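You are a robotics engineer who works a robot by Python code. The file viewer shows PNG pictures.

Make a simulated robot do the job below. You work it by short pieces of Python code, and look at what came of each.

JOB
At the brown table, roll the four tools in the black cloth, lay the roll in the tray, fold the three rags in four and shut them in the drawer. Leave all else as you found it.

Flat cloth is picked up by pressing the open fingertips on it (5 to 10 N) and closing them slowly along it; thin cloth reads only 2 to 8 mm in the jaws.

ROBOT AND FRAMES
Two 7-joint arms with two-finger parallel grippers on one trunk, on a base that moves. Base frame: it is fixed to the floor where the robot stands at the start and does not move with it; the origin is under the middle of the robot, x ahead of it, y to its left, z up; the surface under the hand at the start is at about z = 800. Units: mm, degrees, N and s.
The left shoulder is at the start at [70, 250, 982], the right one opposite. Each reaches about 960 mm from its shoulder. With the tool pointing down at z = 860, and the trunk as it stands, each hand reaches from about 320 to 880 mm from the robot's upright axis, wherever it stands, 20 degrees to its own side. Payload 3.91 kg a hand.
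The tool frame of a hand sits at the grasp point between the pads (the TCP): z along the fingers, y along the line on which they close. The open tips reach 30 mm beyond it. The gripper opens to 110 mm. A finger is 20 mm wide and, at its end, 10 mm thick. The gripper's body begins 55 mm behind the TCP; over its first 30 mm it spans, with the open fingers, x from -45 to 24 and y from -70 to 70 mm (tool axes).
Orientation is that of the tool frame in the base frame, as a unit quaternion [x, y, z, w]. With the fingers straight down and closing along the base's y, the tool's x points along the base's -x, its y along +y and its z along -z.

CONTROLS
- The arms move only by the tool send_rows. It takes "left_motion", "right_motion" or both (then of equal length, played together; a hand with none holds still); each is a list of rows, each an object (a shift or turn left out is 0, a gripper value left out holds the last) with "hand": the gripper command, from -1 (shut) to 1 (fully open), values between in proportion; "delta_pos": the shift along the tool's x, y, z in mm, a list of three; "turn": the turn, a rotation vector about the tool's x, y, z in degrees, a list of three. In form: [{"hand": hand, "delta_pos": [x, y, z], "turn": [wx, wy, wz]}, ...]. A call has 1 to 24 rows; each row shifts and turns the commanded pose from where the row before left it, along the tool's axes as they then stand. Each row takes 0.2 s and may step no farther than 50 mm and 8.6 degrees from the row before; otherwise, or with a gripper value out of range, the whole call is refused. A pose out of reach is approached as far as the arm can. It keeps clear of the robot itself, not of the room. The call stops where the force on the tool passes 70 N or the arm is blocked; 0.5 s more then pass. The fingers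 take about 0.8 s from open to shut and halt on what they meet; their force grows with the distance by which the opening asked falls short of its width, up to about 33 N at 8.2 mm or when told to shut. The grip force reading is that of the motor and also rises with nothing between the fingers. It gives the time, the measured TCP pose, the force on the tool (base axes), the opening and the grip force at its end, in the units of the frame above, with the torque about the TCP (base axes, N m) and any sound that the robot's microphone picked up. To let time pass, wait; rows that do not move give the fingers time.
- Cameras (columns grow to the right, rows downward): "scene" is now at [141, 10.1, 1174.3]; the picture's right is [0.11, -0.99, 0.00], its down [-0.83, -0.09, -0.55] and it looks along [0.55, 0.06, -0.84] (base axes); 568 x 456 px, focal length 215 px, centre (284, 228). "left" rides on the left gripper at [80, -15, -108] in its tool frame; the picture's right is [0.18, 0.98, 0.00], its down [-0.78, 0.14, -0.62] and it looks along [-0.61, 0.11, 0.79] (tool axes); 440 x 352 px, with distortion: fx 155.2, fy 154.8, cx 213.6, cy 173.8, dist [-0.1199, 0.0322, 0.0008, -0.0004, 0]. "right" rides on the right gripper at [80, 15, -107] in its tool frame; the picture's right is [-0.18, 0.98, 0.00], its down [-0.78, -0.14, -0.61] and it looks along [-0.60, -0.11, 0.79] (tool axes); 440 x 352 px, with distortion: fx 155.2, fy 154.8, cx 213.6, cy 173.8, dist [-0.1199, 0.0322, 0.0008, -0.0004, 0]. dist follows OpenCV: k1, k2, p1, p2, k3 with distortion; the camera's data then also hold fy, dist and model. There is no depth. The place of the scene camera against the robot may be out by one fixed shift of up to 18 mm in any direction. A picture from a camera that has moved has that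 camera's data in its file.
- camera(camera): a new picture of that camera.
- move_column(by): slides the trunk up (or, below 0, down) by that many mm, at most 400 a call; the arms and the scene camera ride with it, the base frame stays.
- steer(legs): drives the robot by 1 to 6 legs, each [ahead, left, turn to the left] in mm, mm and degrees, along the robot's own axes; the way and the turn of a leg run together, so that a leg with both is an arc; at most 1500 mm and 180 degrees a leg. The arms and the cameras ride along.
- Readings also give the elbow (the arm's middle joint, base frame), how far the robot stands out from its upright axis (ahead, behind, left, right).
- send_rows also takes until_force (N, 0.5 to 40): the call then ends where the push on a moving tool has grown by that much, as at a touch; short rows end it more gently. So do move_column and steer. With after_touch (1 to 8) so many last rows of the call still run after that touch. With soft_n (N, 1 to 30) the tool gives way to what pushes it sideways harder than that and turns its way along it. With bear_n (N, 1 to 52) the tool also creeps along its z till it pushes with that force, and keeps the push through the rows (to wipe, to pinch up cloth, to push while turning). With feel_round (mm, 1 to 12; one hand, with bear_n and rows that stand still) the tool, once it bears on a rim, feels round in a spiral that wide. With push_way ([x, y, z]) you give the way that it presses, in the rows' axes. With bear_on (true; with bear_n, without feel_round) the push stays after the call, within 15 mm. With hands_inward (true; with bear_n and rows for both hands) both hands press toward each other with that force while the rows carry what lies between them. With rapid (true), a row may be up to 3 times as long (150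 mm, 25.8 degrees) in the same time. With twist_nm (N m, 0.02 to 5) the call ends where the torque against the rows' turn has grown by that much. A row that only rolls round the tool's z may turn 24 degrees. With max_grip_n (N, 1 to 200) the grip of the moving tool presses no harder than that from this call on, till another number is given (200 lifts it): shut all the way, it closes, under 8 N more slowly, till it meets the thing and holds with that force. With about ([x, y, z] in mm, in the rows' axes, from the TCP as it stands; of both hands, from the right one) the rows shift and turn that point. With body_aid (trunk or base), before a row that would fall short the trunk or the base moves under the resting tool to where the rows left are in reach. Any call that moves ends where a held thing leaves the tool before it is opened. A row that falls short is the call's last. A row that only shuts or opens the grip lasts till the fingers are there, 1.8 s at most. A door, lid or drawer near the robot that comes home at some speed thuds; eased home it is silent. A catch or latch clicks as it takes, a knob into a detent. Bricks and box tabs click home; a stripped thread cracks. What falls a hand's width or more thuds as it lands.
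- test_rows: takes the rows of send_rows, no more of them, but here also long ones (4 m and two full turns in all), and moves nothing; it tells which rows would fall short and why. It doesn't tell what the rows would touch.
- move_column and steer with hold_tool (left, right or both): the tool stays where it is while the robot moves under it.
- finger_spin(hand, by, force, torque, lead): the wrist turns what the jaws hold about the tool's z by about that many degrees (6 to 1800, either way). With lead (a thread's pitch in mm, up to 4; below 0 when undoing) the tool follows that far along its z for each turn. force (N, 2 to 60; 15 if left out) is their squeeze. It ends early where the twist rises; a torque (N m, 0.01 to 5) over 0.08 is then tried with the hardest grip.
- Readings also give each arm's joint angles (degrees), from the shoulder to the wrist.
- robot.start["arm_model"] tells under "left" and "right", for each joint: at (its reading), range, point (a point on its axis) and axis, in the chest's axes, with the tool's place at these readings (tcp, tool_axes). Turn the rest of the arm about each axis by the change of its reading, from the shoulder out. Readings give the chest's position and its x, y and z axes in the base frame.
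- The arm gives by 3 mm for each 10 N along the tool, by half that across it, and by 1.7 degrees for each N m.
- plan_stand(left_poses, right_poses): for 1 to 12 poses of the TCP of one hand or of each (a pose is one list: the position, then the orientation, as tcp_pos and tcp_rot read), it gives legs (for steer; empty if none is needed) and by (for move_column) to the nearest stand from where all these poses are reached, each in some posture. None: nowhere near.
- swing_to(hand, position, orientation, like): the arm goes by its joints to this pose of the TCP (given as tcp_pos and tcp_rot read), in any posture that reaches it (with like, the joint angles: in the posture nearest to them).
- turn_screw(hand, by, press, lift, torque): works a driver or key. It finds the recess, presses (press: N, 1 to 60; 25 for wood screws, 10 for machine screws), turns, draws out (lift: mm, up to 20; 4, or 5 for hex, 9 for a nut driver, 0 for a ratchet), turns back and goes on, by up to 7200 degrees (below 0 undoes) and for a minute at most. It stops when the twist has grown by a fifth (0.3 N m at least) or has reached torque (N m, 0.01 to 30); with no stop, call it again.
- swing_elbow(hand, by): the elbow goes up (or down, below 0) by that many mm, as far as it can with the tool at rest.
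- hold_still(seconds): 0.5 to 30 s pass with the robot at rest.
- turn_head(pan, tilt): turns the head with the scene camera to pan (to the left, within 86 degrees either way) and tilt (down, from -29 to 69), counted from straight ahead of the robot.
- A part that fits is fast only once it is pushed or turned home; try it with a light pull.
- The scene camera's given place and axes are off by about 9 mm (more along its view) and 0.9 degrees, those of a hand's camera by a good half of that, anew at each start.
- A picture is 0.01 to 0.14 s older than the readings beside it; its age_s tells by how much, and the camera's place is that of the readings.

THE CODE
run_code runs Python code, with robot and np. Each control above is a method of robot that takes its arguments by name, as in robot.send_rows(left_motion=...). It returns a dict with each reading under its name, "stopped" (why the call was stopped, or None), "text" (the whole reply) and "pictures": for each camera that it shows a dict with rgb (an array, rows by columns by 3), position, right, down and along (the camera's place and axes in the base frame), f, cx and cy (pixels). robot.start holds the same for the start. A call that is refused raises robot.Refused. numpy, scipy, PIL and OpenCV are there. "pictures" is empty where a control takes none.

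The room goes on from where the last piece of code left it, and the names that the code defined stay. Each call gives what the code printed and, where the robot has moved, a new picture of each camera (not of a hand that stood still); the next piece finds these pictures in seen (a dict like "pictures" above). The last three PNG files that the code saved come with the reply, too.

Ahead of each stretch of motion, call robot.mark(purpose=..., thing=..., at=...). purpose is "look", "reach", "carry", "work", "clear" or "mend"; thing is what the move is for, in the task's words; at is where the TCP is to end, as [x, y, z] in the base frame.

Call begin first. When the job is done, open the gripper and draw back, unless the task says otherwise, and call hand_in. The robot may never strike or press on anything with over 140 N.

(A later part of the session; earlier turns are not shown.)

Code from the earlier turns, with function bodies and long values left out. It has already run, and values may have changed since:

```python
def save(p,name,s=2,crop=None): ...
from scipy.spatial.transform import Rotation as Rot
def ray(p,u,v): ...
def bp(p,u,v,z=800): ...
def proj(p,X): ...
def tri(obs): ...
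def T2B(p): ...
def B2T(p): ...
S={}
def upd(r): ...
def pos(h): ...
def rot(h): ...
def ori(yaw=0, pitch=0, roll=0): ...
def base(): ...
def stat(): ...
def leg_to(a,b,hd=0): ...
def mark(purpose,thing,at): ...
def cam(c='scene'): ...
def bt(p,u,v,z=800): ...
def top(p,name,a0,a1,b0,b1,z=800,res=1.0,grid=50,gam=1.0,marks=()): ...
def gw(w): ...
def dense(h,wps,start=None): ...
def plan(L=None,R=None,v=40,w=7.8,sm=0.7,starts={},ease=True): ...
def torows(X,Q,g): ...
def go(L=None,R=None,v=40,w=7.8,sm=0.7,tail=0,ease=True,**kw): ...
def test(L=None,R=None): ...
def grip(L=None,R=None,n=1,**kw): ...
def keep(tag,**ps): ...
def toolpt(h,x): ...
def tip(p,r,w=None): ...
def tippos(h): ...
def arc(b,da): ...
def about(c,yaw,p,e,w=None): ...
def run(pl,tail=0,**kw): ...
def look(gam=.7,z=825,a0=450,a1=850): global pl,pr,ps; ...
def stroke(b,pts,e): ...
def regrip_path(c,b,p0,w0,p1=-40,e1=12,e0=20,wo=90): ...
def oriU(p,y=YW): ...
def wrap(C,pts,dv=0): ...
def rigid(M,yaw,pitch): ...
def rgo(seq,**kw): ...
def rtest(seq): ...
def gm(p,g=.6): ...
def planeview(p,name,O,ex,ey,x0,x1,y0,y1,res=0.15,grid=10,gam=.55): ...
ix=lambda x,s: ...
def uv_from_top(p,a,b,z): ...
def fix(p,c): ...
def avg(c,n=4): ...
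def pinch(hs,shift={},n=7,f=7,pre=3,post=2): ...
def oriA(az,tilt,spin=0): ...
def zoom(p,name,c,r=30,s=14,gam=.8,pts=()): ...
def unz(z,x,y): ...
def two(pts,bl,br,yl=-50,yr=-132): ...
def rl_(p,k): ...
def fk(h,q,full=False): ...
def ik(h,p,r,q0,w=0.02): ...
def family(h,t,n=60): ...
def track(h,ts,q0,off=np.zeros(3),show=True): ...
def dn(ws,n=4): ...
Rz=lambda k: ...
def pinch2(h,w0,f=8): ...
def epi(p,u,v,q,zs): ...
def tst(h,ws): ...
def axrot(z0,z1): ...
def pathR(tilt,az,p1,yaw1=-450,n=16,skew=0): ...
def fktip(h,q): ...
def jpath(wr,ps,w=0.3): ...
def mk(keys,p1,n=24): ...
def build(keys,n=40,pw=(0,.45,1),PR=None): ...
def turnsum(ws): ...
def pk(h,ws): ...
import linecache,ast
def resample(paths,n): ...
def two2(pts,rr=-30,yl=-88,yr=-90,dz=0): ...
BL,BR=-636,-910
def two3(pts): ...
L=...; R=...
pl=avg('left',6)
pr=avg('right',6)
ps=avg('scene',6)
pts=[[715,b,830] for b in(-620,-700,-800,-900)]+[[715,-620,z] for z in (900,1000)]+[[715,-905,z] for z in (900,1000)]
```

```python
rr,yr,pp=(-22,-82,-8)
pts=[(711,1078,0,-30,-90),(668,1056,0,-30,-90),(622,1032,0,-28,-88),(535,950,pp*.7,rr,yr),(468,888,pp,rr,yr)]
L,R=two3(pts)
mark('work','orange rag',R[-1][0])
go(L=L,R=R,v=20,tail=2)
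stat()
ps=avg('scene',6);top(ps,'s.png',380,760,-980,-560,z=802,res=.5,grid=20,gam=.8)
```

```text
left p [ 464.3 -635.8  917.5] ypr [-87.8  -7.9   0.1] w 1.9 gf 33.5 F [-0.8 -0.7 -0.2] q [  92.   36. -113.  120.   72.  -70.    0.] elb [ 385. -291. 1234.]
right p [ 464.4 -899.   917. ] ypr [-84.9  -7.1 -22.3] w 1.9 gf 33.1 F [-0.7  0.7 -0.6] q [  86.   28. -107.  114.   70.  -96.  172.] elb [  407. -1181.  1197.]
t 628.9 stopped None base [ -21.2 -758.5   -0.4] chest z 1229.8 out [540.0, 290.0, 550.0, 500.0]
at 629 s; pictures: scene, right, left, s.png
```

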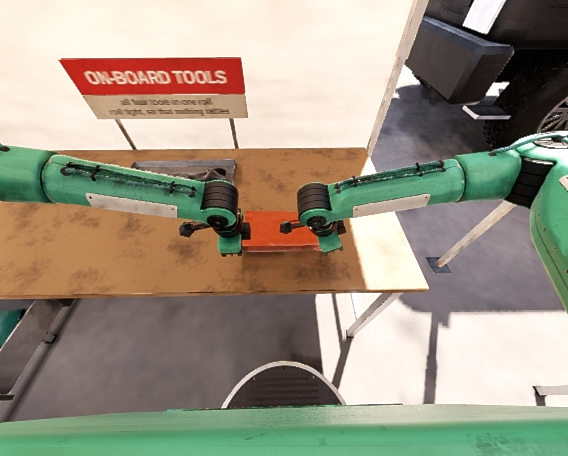

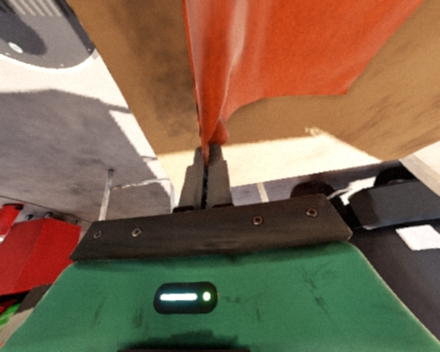

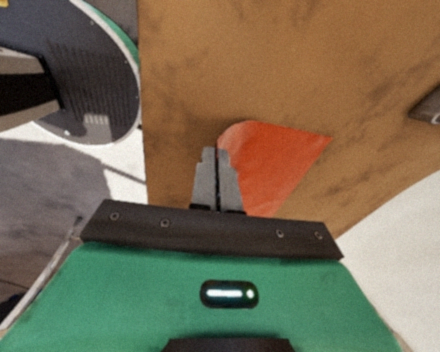

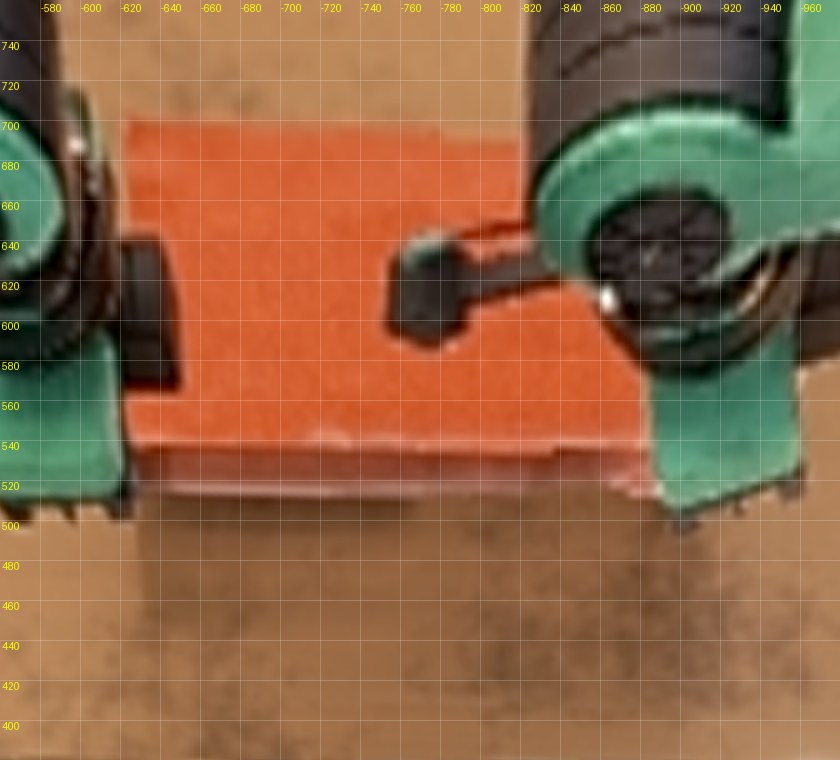

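```python
pl=avg('left',6);pr=avg('right',6)
top(pl,'l.png',440,760,-800,-560,z=802,res=.4,grid=20,gam=.8)
top(pr,'r.png',440,760,-980,-740,z=802,res=.4,grid=20,gam=.8)
for pe in (20,26,32):
    pts=[(520,886,0,-22,-84),(575,886,8,-24,-86),(632,855,pe*.7,-26,-88),(668,817,pe,-28,-90)]
    L,R=two3(pts);test(L,R);print(track('right',R,S['right_joint angles'])[-1],track('left',L,S['left_joint angles'])[-1])
```

```text
every row is in reach
(0, 18, array([  79.,   -2., -120.,   32.,   96.,  -97.,  120.])) (0, 29, array([  80.,    9., -108.,   42.,  109.,  -86.,  -57.]))
every row is in reach
(0, 10, array([  74.,  -11., -119.,   12.,   95., -103.,  107.])) (0, 23, array([  79.,    3., -116.,   29.,  120.,  -92.,  -65.]))
left hand would fall short: row 4 (row 4: the arm is stretched; short by 5.0 mm and 1.0 degrees; the last pose is in reach with the trunk moved by -50.0 mm; with body_aid the robot looks for a place from which the rows are in reach)
right hand would fall short: row 4 (row 4: the arm is stretched; short by 14.0 mm and 2.0 degrees; the last pose is in reach with the trunk moved by -100.0 mm; with body_aid the robot looks for a place from which the rows are in reach)
(16, 4, array([  73.,  -13., -119.,    6.,   95., -107.,  101.])) (6, 4, array([  74.,   -6., -115.,    6.,  118., -103.,  -75.]))
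at 629 s; pictures: scene, l.png, r.png
```

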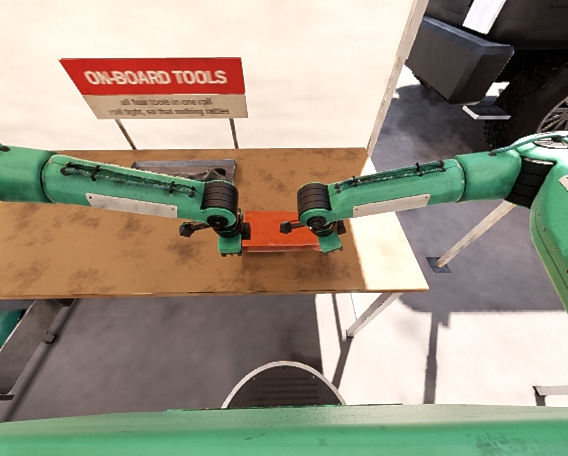

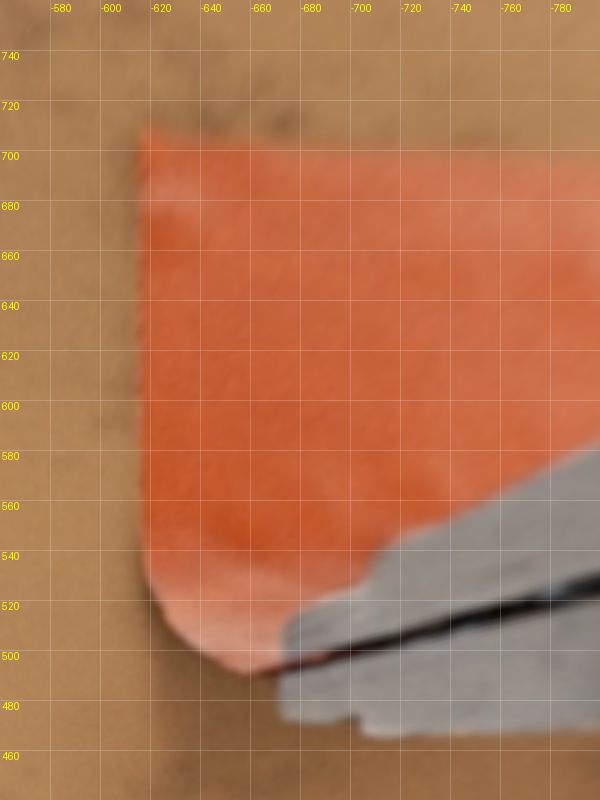

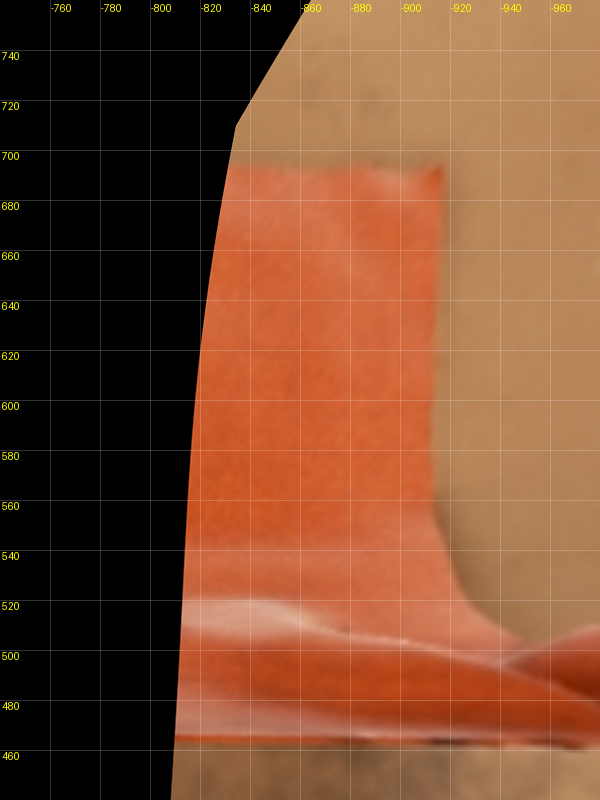

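```python
def R3(a,b,z,p,rr,yr,w=None): return tip([a,b,z],Rot.from_euler('y',p,degrees=True)*ori(yr,0,rr),w)
L=[tip([523,-635,887],ori(-88,0)),tip([583,-634,887],ori(-89,9)),tip([643,-633,856],ori(-90,20)),tip([679,-633,817],ori(-91,26))]
R=[R3(514,-910,888,0,-22,-84),R3(571,-910,888,8,-24,-87),R3(631,-909,857,17,-26,-90),R3(668,-909,819,23,-28,-92)]
test(L,R)
mark('work','orange rag',L[-1][0])
go(L=L,R=R,v=[24,24,20,14],tail=2)
stat();print(tippos('left'),tippos('right'))
pl=avg('left',6);pr=avg('right',6);ps=avg('scene',6)
top(pl,'l.png',500,760,-800,-560,z=803,res=.4,grid=20,gam=.8)
top(pr,'r.png',500,760,-980,-740,z=803,res=.4,grid=20,gam=.8)
top(ps,'s.png',480,760,-980,-560,z=803,res=.5,grid=20,gam=.8)
```

```text
every row is in reach
left p [ 693.9 -633.8  844.2] ypr [-91.3  26.1   0.3] w 1.9 gf 33.0 F [-0.8 -0.7 -0.1] q [  76.    1. -104.   22.  107.  -96.  -70.] elb [ 438. -523. 1131.]
right p [ 678.3 -895.2  844.2] ypr [-80.8  20.3 -29.6] w 1.9 gf 33.2 F [-0.2  0.  -1. ] q [  76.   -2. -106.   29.   83. -103.  119.] elb [ 432. -975. 1126.]
t 633.0 stopped None base [ -21.2 -758.5   -0.4] chest z 1230.4 out [860.0, 290.0, 310.0, 310.0]
[ 680.7 -633.7  817.3] [ 667.8 -909.1  819.7]
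at 633 s; pictures: scene, right, left, l.png, r.png, s.png
```

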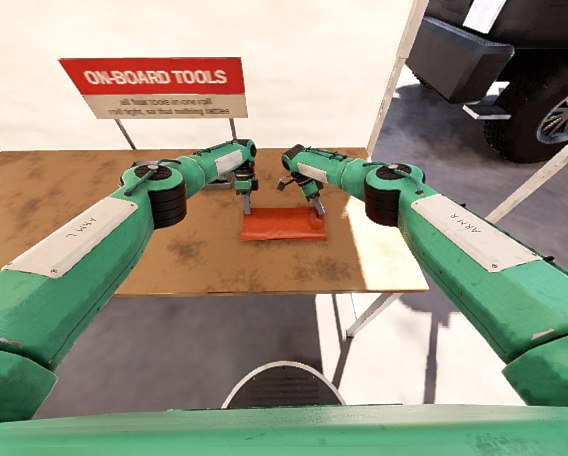

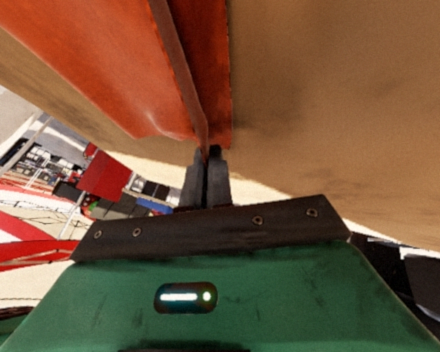

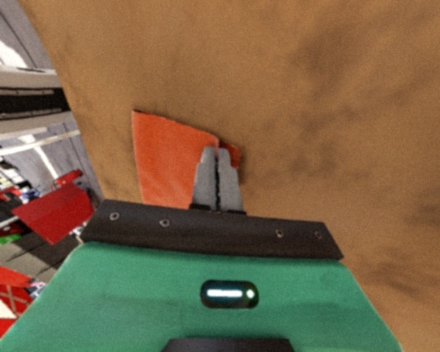

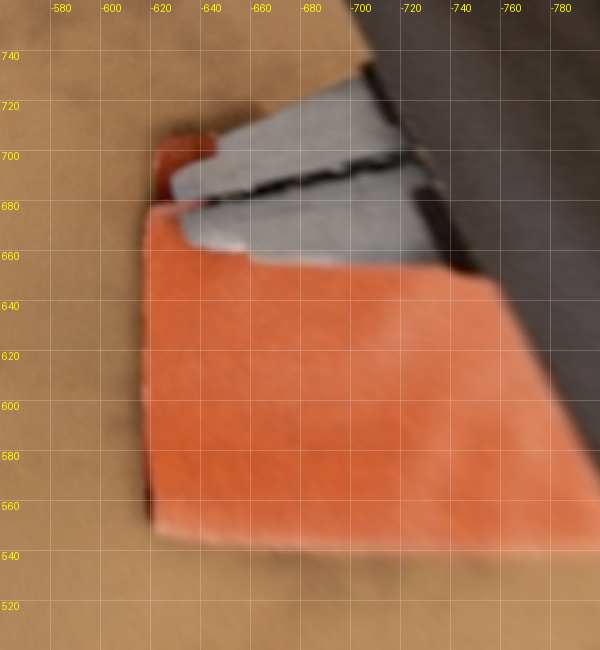

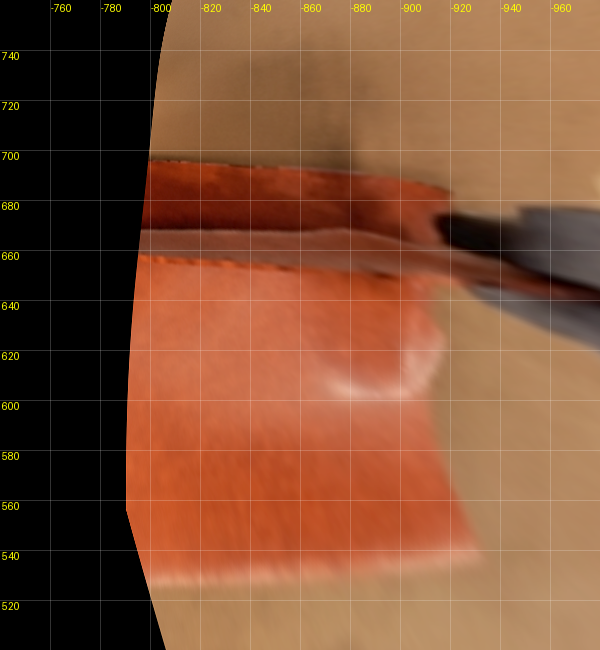

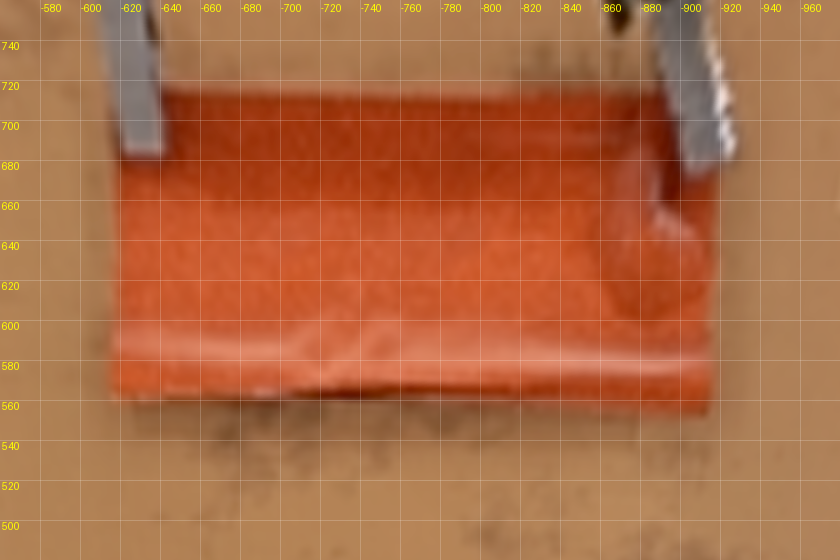

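```python
ks=sorted([k for k in linecache.cache if k.startswith('code')],key=lambda x:int(x[4:]))
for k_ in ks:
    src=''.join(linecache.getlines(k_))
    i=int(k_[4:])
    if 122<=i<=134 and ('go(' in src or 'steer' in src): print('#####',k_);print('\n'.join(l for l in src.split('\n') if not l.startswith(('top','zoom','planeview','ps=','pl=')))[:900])
print([k for k in ks if int(k[4:])>=95])
```

```text
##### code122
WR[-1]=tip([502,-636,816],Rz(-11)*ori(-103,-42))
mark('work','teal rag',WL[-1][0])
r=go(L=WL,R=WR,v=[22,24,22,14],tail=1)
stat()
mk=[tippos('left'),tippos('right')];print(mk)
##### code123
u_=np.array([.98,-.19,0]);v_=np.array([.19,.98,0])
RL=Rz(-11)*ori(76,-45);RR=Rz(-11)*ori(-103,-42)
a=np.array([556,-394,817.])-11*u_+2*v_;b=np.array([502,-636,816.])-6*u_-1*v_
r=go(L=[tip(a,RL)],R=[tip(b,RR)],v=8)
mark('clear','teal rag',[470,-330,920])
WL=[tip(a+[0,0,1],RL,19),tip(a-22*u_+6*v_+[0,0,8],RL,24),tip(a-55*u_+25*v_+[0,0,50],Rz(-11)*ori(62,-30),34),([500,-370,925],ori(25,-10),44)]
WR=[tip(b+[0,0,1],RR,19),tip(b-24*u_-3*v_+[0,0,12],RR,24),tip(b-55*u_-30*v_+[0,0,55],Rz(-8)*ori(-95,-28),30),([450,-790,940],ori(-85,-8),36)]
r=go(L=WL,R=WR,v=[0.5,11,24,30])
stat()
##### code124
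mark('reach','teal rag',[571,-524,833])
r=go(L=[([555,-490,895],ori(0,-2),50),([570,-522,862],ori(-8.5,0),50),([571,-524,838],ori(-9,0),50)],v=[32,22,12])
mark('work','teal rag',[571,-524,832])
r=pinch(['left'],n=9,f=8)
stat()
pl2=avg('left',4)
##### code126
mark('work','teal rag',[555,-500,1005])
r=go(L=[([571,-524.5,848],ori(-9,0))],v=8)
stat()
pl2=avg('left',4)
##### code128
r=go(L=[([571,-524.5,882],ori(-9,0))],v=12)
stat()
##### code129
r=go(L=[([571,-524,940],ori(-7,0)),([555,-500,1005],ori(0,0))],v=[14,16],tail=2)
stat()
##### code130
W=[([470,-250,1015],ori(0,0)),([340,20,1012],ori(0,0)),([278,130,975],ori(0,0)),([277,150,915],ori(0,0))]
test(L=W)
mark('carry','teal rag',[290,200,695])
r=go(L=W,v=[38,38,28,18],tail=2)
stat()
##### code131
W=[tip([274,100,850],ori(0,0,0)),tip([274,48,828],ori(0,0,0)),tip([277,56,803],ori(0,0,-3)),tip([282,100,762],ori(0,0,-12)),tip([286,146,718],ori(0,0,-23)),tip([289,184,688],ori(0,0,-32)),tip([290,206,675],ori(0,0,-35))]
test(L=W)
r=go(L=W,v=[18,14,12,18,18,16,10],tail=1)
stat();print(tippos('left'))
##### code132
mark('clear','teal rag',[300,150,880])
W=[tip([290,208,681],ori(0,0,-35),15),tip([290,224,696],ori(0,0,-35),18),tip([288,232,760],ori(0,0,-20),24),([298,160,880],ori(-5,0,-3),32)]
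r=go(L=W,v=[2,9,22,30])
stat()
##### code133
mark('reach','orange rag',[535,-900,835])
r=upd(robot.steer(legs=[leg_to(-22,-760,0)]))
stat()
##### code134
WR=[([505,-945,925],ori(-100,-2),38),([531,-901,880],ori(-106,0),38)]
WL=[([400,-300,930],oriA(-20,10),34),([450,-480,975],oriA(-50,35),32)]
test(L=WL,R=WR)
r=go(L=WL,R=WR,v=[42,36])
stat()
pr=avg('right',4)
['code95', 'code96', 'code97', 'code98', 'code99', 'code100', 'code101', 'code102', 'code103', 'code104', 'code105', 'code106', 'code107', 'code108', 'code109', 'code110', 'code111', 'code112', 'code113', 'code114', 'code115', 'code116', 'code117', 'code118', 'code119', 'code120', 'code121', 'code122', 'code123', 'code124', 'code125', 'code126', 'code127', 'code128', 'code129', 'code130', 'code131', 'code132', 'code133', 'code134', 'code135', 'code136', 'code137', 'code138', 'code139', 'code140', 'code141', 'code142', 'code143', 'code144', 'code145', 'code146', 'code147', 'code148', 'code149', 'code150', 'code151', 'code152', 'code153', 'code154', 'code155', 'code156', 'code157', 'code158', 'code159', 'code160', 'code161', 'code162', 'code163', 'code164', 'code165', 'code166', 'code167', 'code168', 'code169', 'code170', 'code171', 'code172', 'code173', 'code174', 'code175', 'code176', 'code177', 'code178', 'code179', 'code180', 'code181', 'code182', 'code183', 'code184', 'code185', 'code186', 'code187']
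at 633 s; pictures: none, as the robot has not moved
```

```python
WL=[tip([682,-633,817],ori(-91,26),19),tip([703,-632,823],ori(-91,16),24),tip([712,-640,866],ori(-74,6),34),([640,-715,920],ori(-25,0),48)]
WR=[R3(669,-909,819,23,-28,-92,19),R3(690,-911,826,14,-28,-92,24),R3(698,-935,870,4,-22,-85,30),R3(600,-1040,940,0,-5,-70,34)]
test(WL,WR)
mark('clear','orange rag',WL[-1][0])
r=go(L=WL,R=WR,v=[0.7,11,22,28])
stat()
ps=avg('scene',6);pl=avg('left',6)
top(ps,'t.png',480,760,-980,-560,803,res=0.45,grid=20,gam=.9)
top(pl,'l.png',480,760,-980,-560,803,res=0.45,grid=20,gam=.9)
```

```text
every row is in reach
left p [ 637.5 -715.1  921.2] ypr [-25.    0.2   0.1] w 46.9 gf 0.0 F [-0.6  0.2 -0.3] q [  92.   15. -113.   76.   98.  -69.   35.] elb [ 441. -424. 1243.]
right p [  598.2 -1037.8   970.2] ypr [-69.9  -0.3  -5.3] w 33.8 gf 0.0 F [-0.4  0.2 -0.6] q [ 89.  46. -99.  95.  85. -84. 120.] elb [  339. -1283.  1226.]
t 637.0 stopped None base [ -21.2 -758.5   -0.4] chest z 1232.6 out [710.0, 290.0, 420.0, 600.0]
at 637 s; pictures: scene, right, left, t.png, l.png
```

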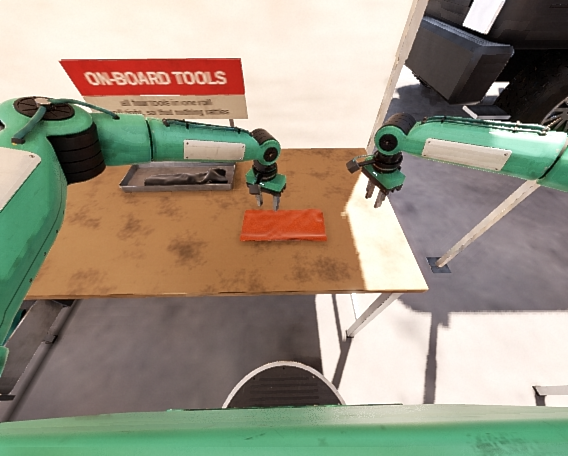

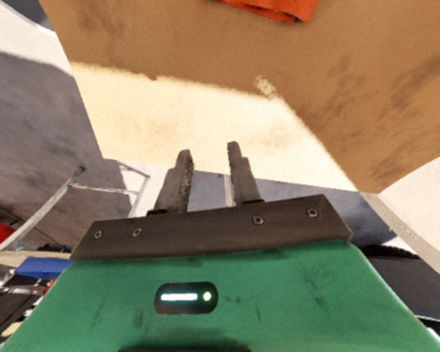

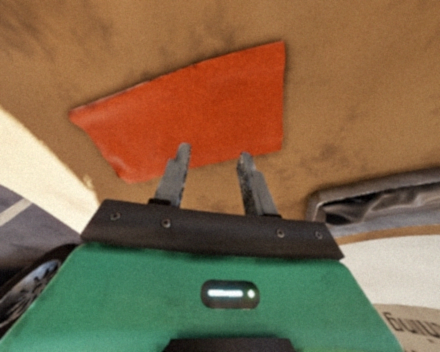

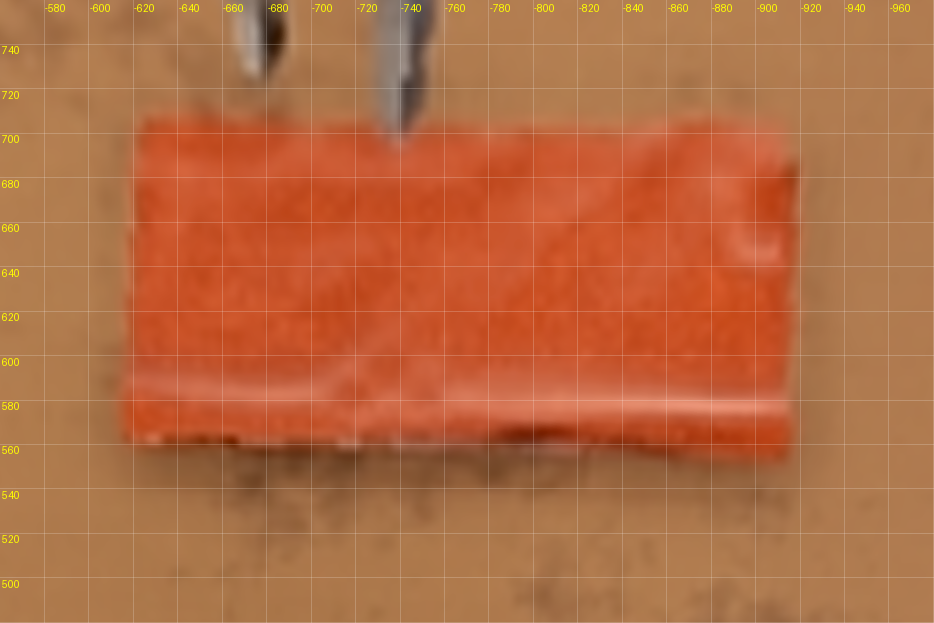

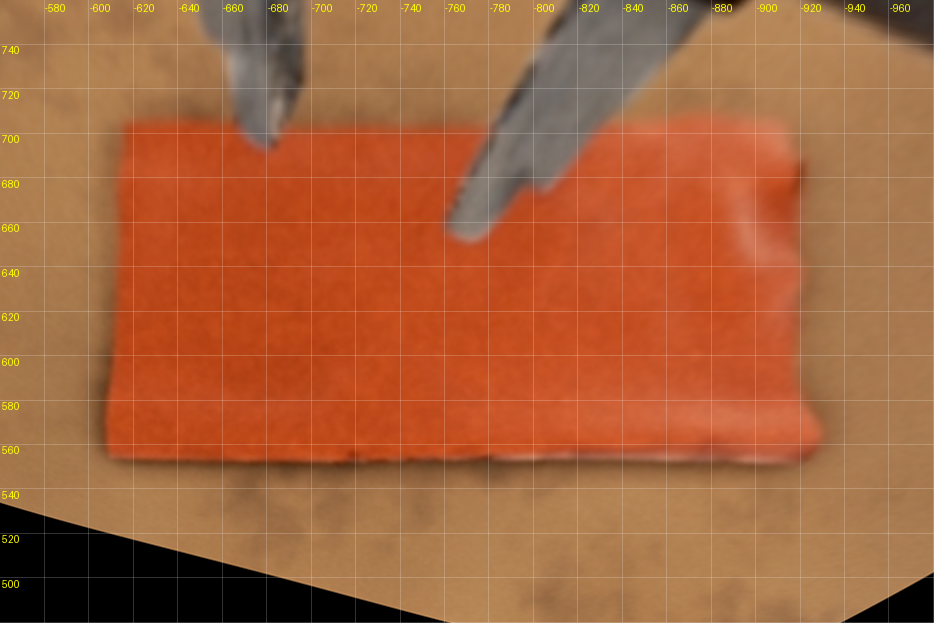

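```python
mark('reach','orange rag',[628,-774,833])
r=go(L=[([631,-760,885],ori(-7,0),50),([628,-773,860],ori(-1.5,0),50),([628,-774,838],ori(-1.5,0),50)],v=[28,20,12])
mark('work','orange rag',[628,-774,832])
r=pinch(['left'],n=9,f=8)
stat()
pl2=avg('left',4);ps=avg('scene',4)
top(pl2,'l.png',480,760,-980,-560,803,res=0.45,grid=20,gam=.9,marks=[pos('left')])
top(ps,'t.png',480,760,-980,-560,803,res=0.45,grid=20,gam=.9,marks=[pos('left')])
```

```text
left p [ 627.9 -774.7  834.5] ypr [-1.4 -0.1 -0.1] w 8.5 gf 15.4 F [-2.   1.   7.9] q [  85.    6. -115.   67.   95.  -64.   60.] elb [ 446. -489. 1185.]
right p [  597.8 -1037.9   970.4] ypr [-69.9  -0.4  -5.3] w 33.8 gf 0.1 F [-0.5  0.4 -0.8] q [  90.   46. -100.   95.   85.  -84.  120.] elb [  340. -1283.  1228.]
t 648.4 stopped None base [ -21.2 -758.5   -0.4] chest z 1231.1 out [700.0, 290.0, 350.0, 600.0]
at 648 s; pictures: scene, left, l.png, t.png
```

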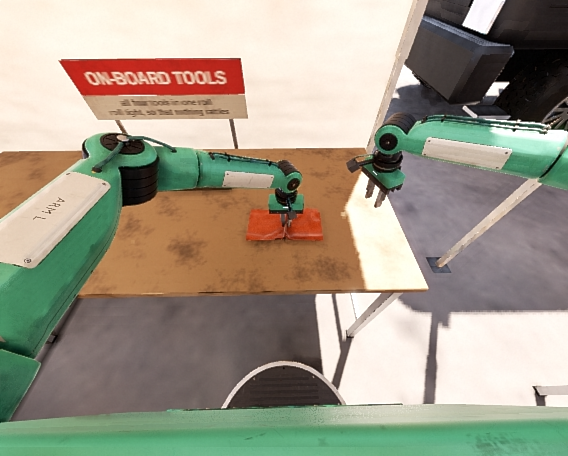

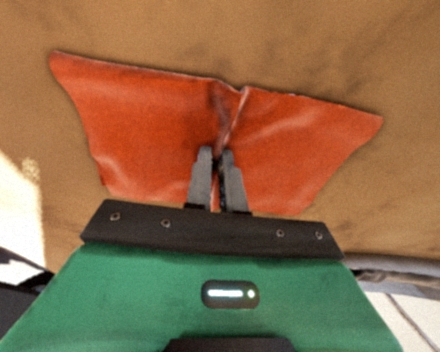

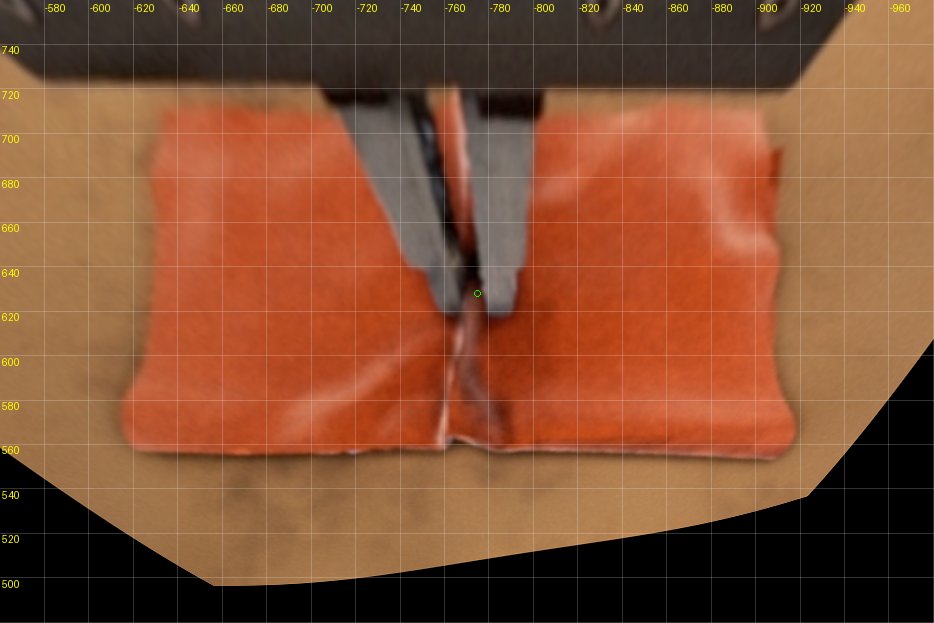

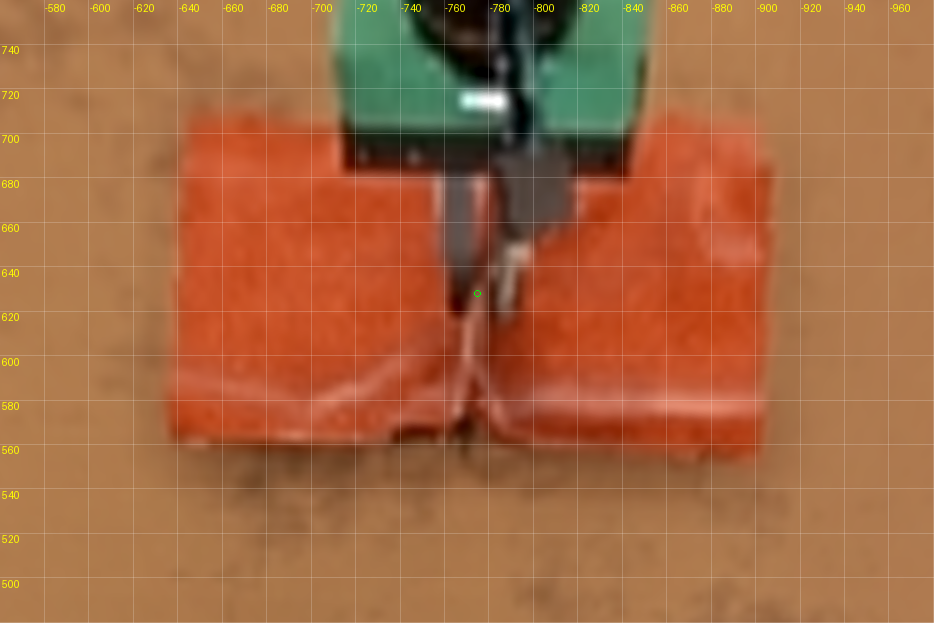

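```python
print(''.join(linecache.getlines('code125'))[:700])
r=robot.camera(camera='left');print(r['text'][:900])
pl2=avg('left',8);ps=avg('scene',8);pr=avg('right',8)
zoom(pl2,'l.png',(222,130),r=55,s=8,gam=.7)
zoom(ps,'s.png',(287,226),r=24,s=16,gam=.7)
zoom(pr,'r.png',(250,25),r=50,s=8,gam=.7)
```

```text
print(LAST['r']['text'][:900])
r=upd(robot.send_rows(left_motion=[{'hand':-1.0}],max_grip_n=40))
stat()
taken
at 648 s; pictures: l.png, s.png, r.png
```

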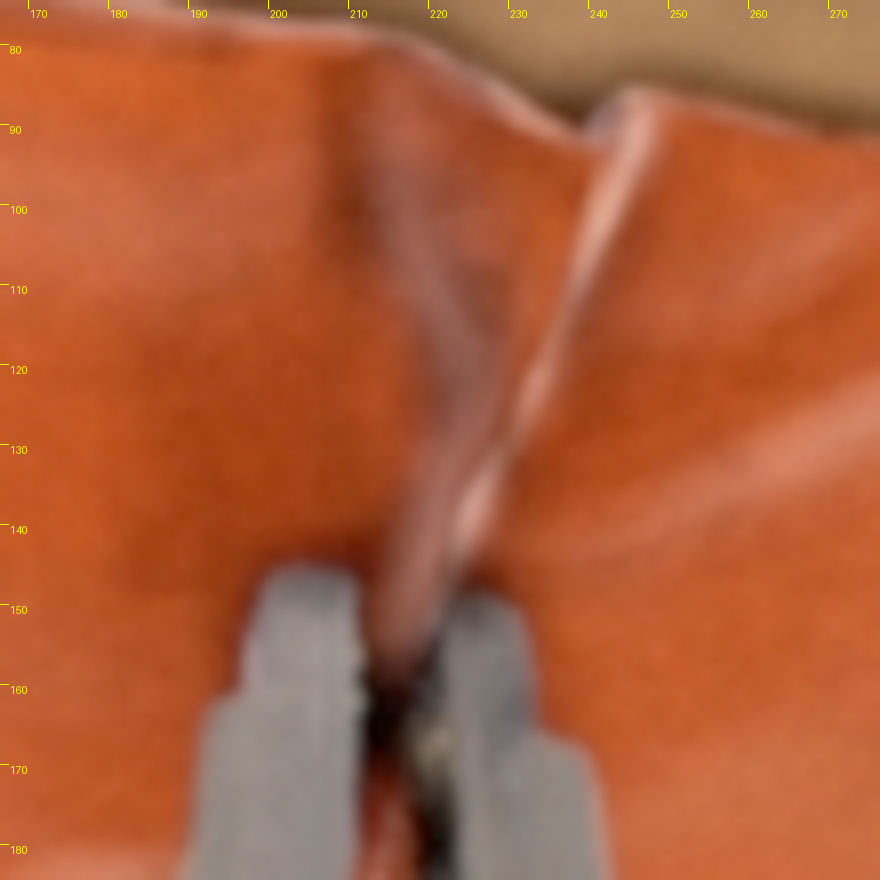

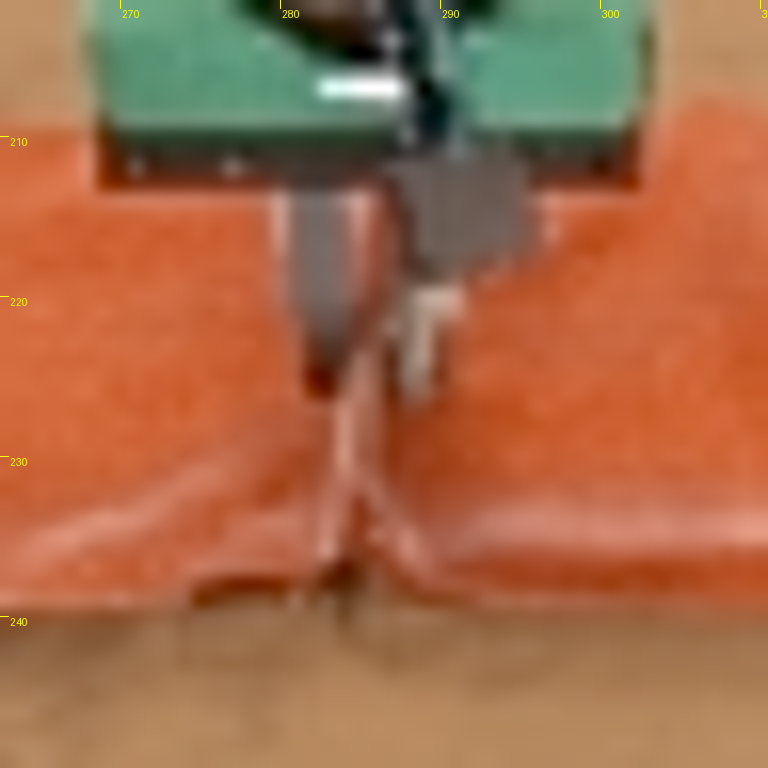

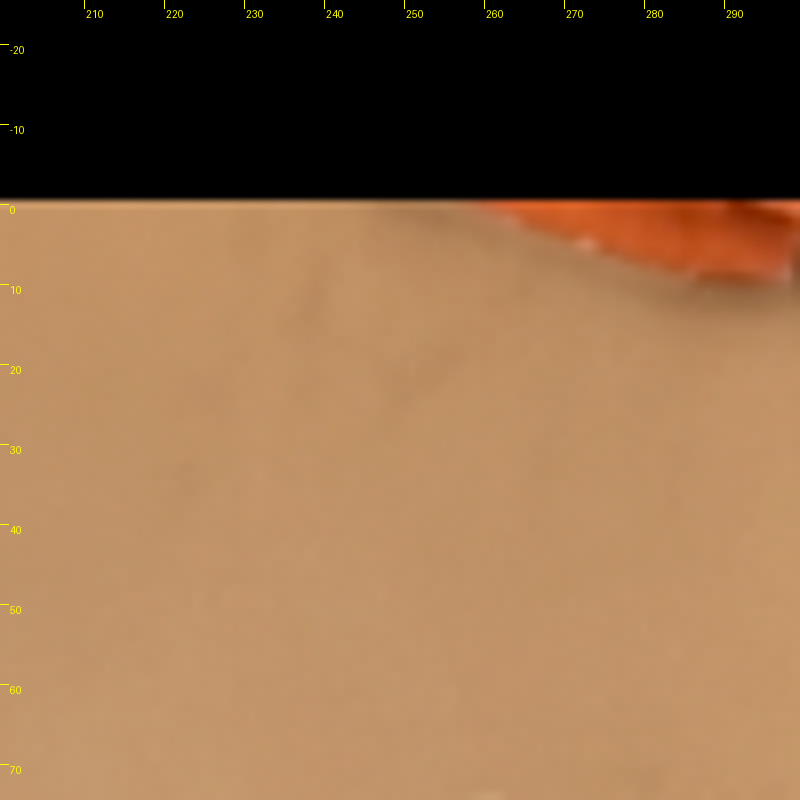

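```python
r=upd(robot.send_rows(left_motion=[{'hand':-1.0}],max_grip_n=40))
stat()
pl2=avg('left',6)
zoom(pl2,'l.png',(222,130),r=55,s=8,gam=.7)
```

```text
left p [ 627.9 -774.7  834.5] ypr [-1.4 -0.1 -0.1] w 8.5 gf 15.1 F [-1.9  0.9  7.6] q [  85.    6. -115.   67.   95.  -64.   60.] elb [ 447. -489. 1186.]
right p [  597.9 -1037.9   970.4] ypr [-69.9  -0.4  -5.3] w 33.8 gf 0.0 F [-0.7  0.3 -0.8] q [  90.   46. -100.   95.   85.  -84.  120.] elb [  340. -1283.  1228.]
t 648.7 stopped None base [ -21.2 -758.5   -0.4] chest z 1231.1 out [700.0, 290.0, 350.0, 600.0]
at 649 s; pictures: scene, l.png
```

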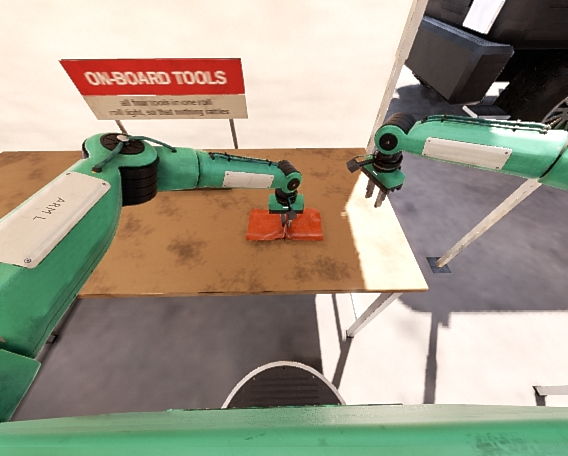

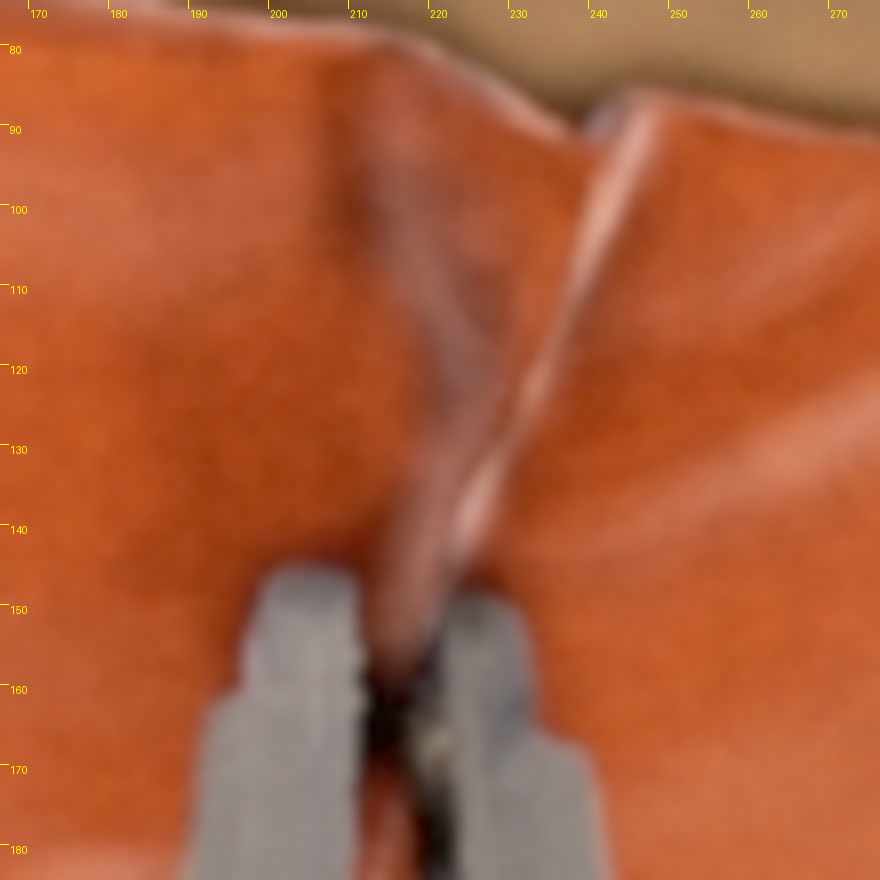

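```python
mark('work','orange rag',[628,-774,850])
rows=[{'hand':-1.0,'delta_pos':[0,0,-x]} for x in (0.7,0.7,0.6,0.6,0.6,0.8,1.0)]
r=upd(robot.send_rows(left_motion=rows));stat()
if S['left_grip_width']<7:
    r=go(L=[([628,-774.5,852],ori(-1.5,0))],v=6);stat()
pl2=avg('left',6);ps=avg('scene',6)
zoom(pl2,'l.png',(222,130),r=70,s=6,gam=.7)
zoom(ps,'s.png',(287,226),r=45,s=10,gam=.7)
```

```text
left p [ 627.8 -774.5  837. ] ypr [-1.5 -0.1 -0.1] w 7.5 gf 12.2 F [-1.4 -0.   2.3] q [  85.    6. -115.   68.   95.  -64.   60.] elb [ 447. -488. 1187.]
right p [  598.1 -1038.    970.3] ypr [-69.9  -0.3  -5.3] w 33.8 gf 0.1 F [-0.4  0.3 -0.7] q [  90.   46. -100.   95.   85.  -84.  120.] elb [  340. -1283.  1228.]
t 650.3 stopped None base [ -21.2 -758.5   -0.4] chest z 1230.9 out [700.0, 290.0, 350.0, 600.0]
at 650 s; pictures: scene, l.png, s.png
```

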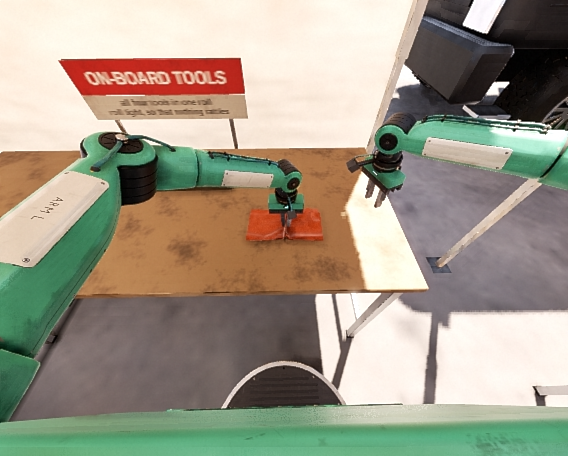

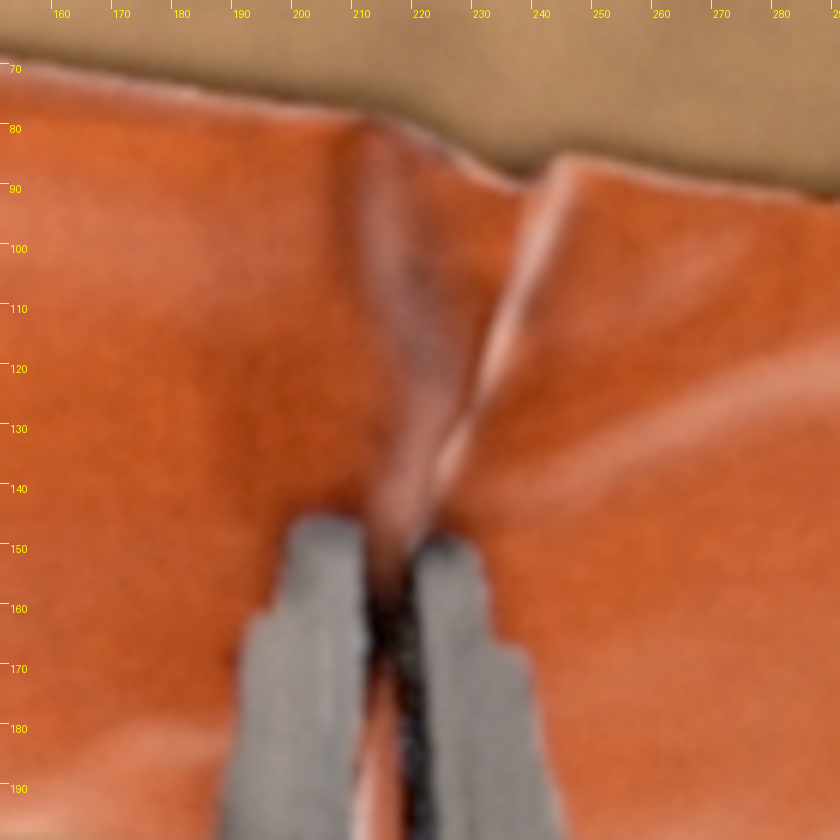

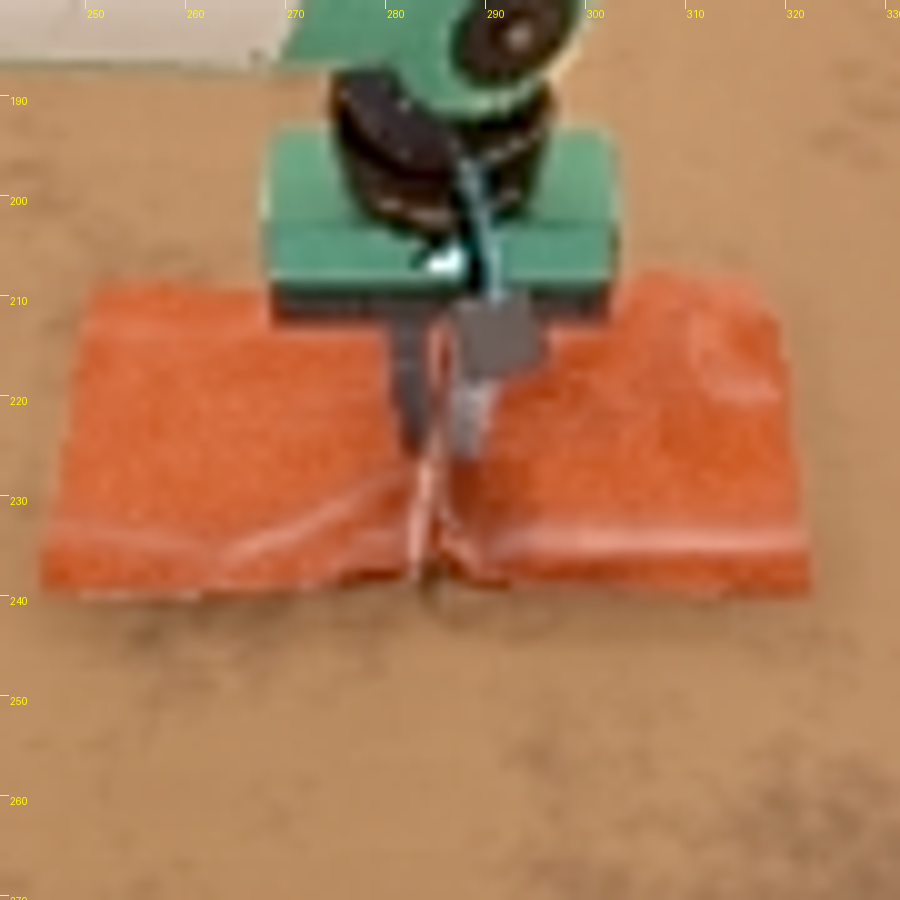

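```python
rows=[{'hand':-1.0,'delta_pos':[0,0,-x]} for x in (1.0,1.0,1.0,1.0)]
r=upd(robot.send_rows(left_motion=rows));stat()
pl2=avg('left',6);ps=avg('scene',6)
zoom(pl2,'l.png',(222,130),r=70,s=6,gam=.7)
zoom(ps,'s.png',(287,226),r=45,s=10,gam=.7)
```

```text
left p [ 628.7 -773.3  839.9] ypr [-1.4 -0.1  0. ] w 6.5 gf 8.7 F [-1.4 -0.3  1.2] q [  85.    6. -115.   68.   95.  -65.   60.] elb [ 446. -486. 1189.]
right p [  598.1 -1038.    970.3] ypr [-69.9  -0.3  -5.3] w 33.8 gf 0.0 F [-0.6  0.4 -0.6] q [  90.   46. -100.   95.   85.  -84.  120.] elb [  340. -1283.  1228.]
t 652.1 stopped None base [ -21.2 -758.5   -0.4] chest z 1230.9 out [700.0, 290.0, 360.0, 600.0]
at 652 s; pictures: scene, left, l.png, s.png
```

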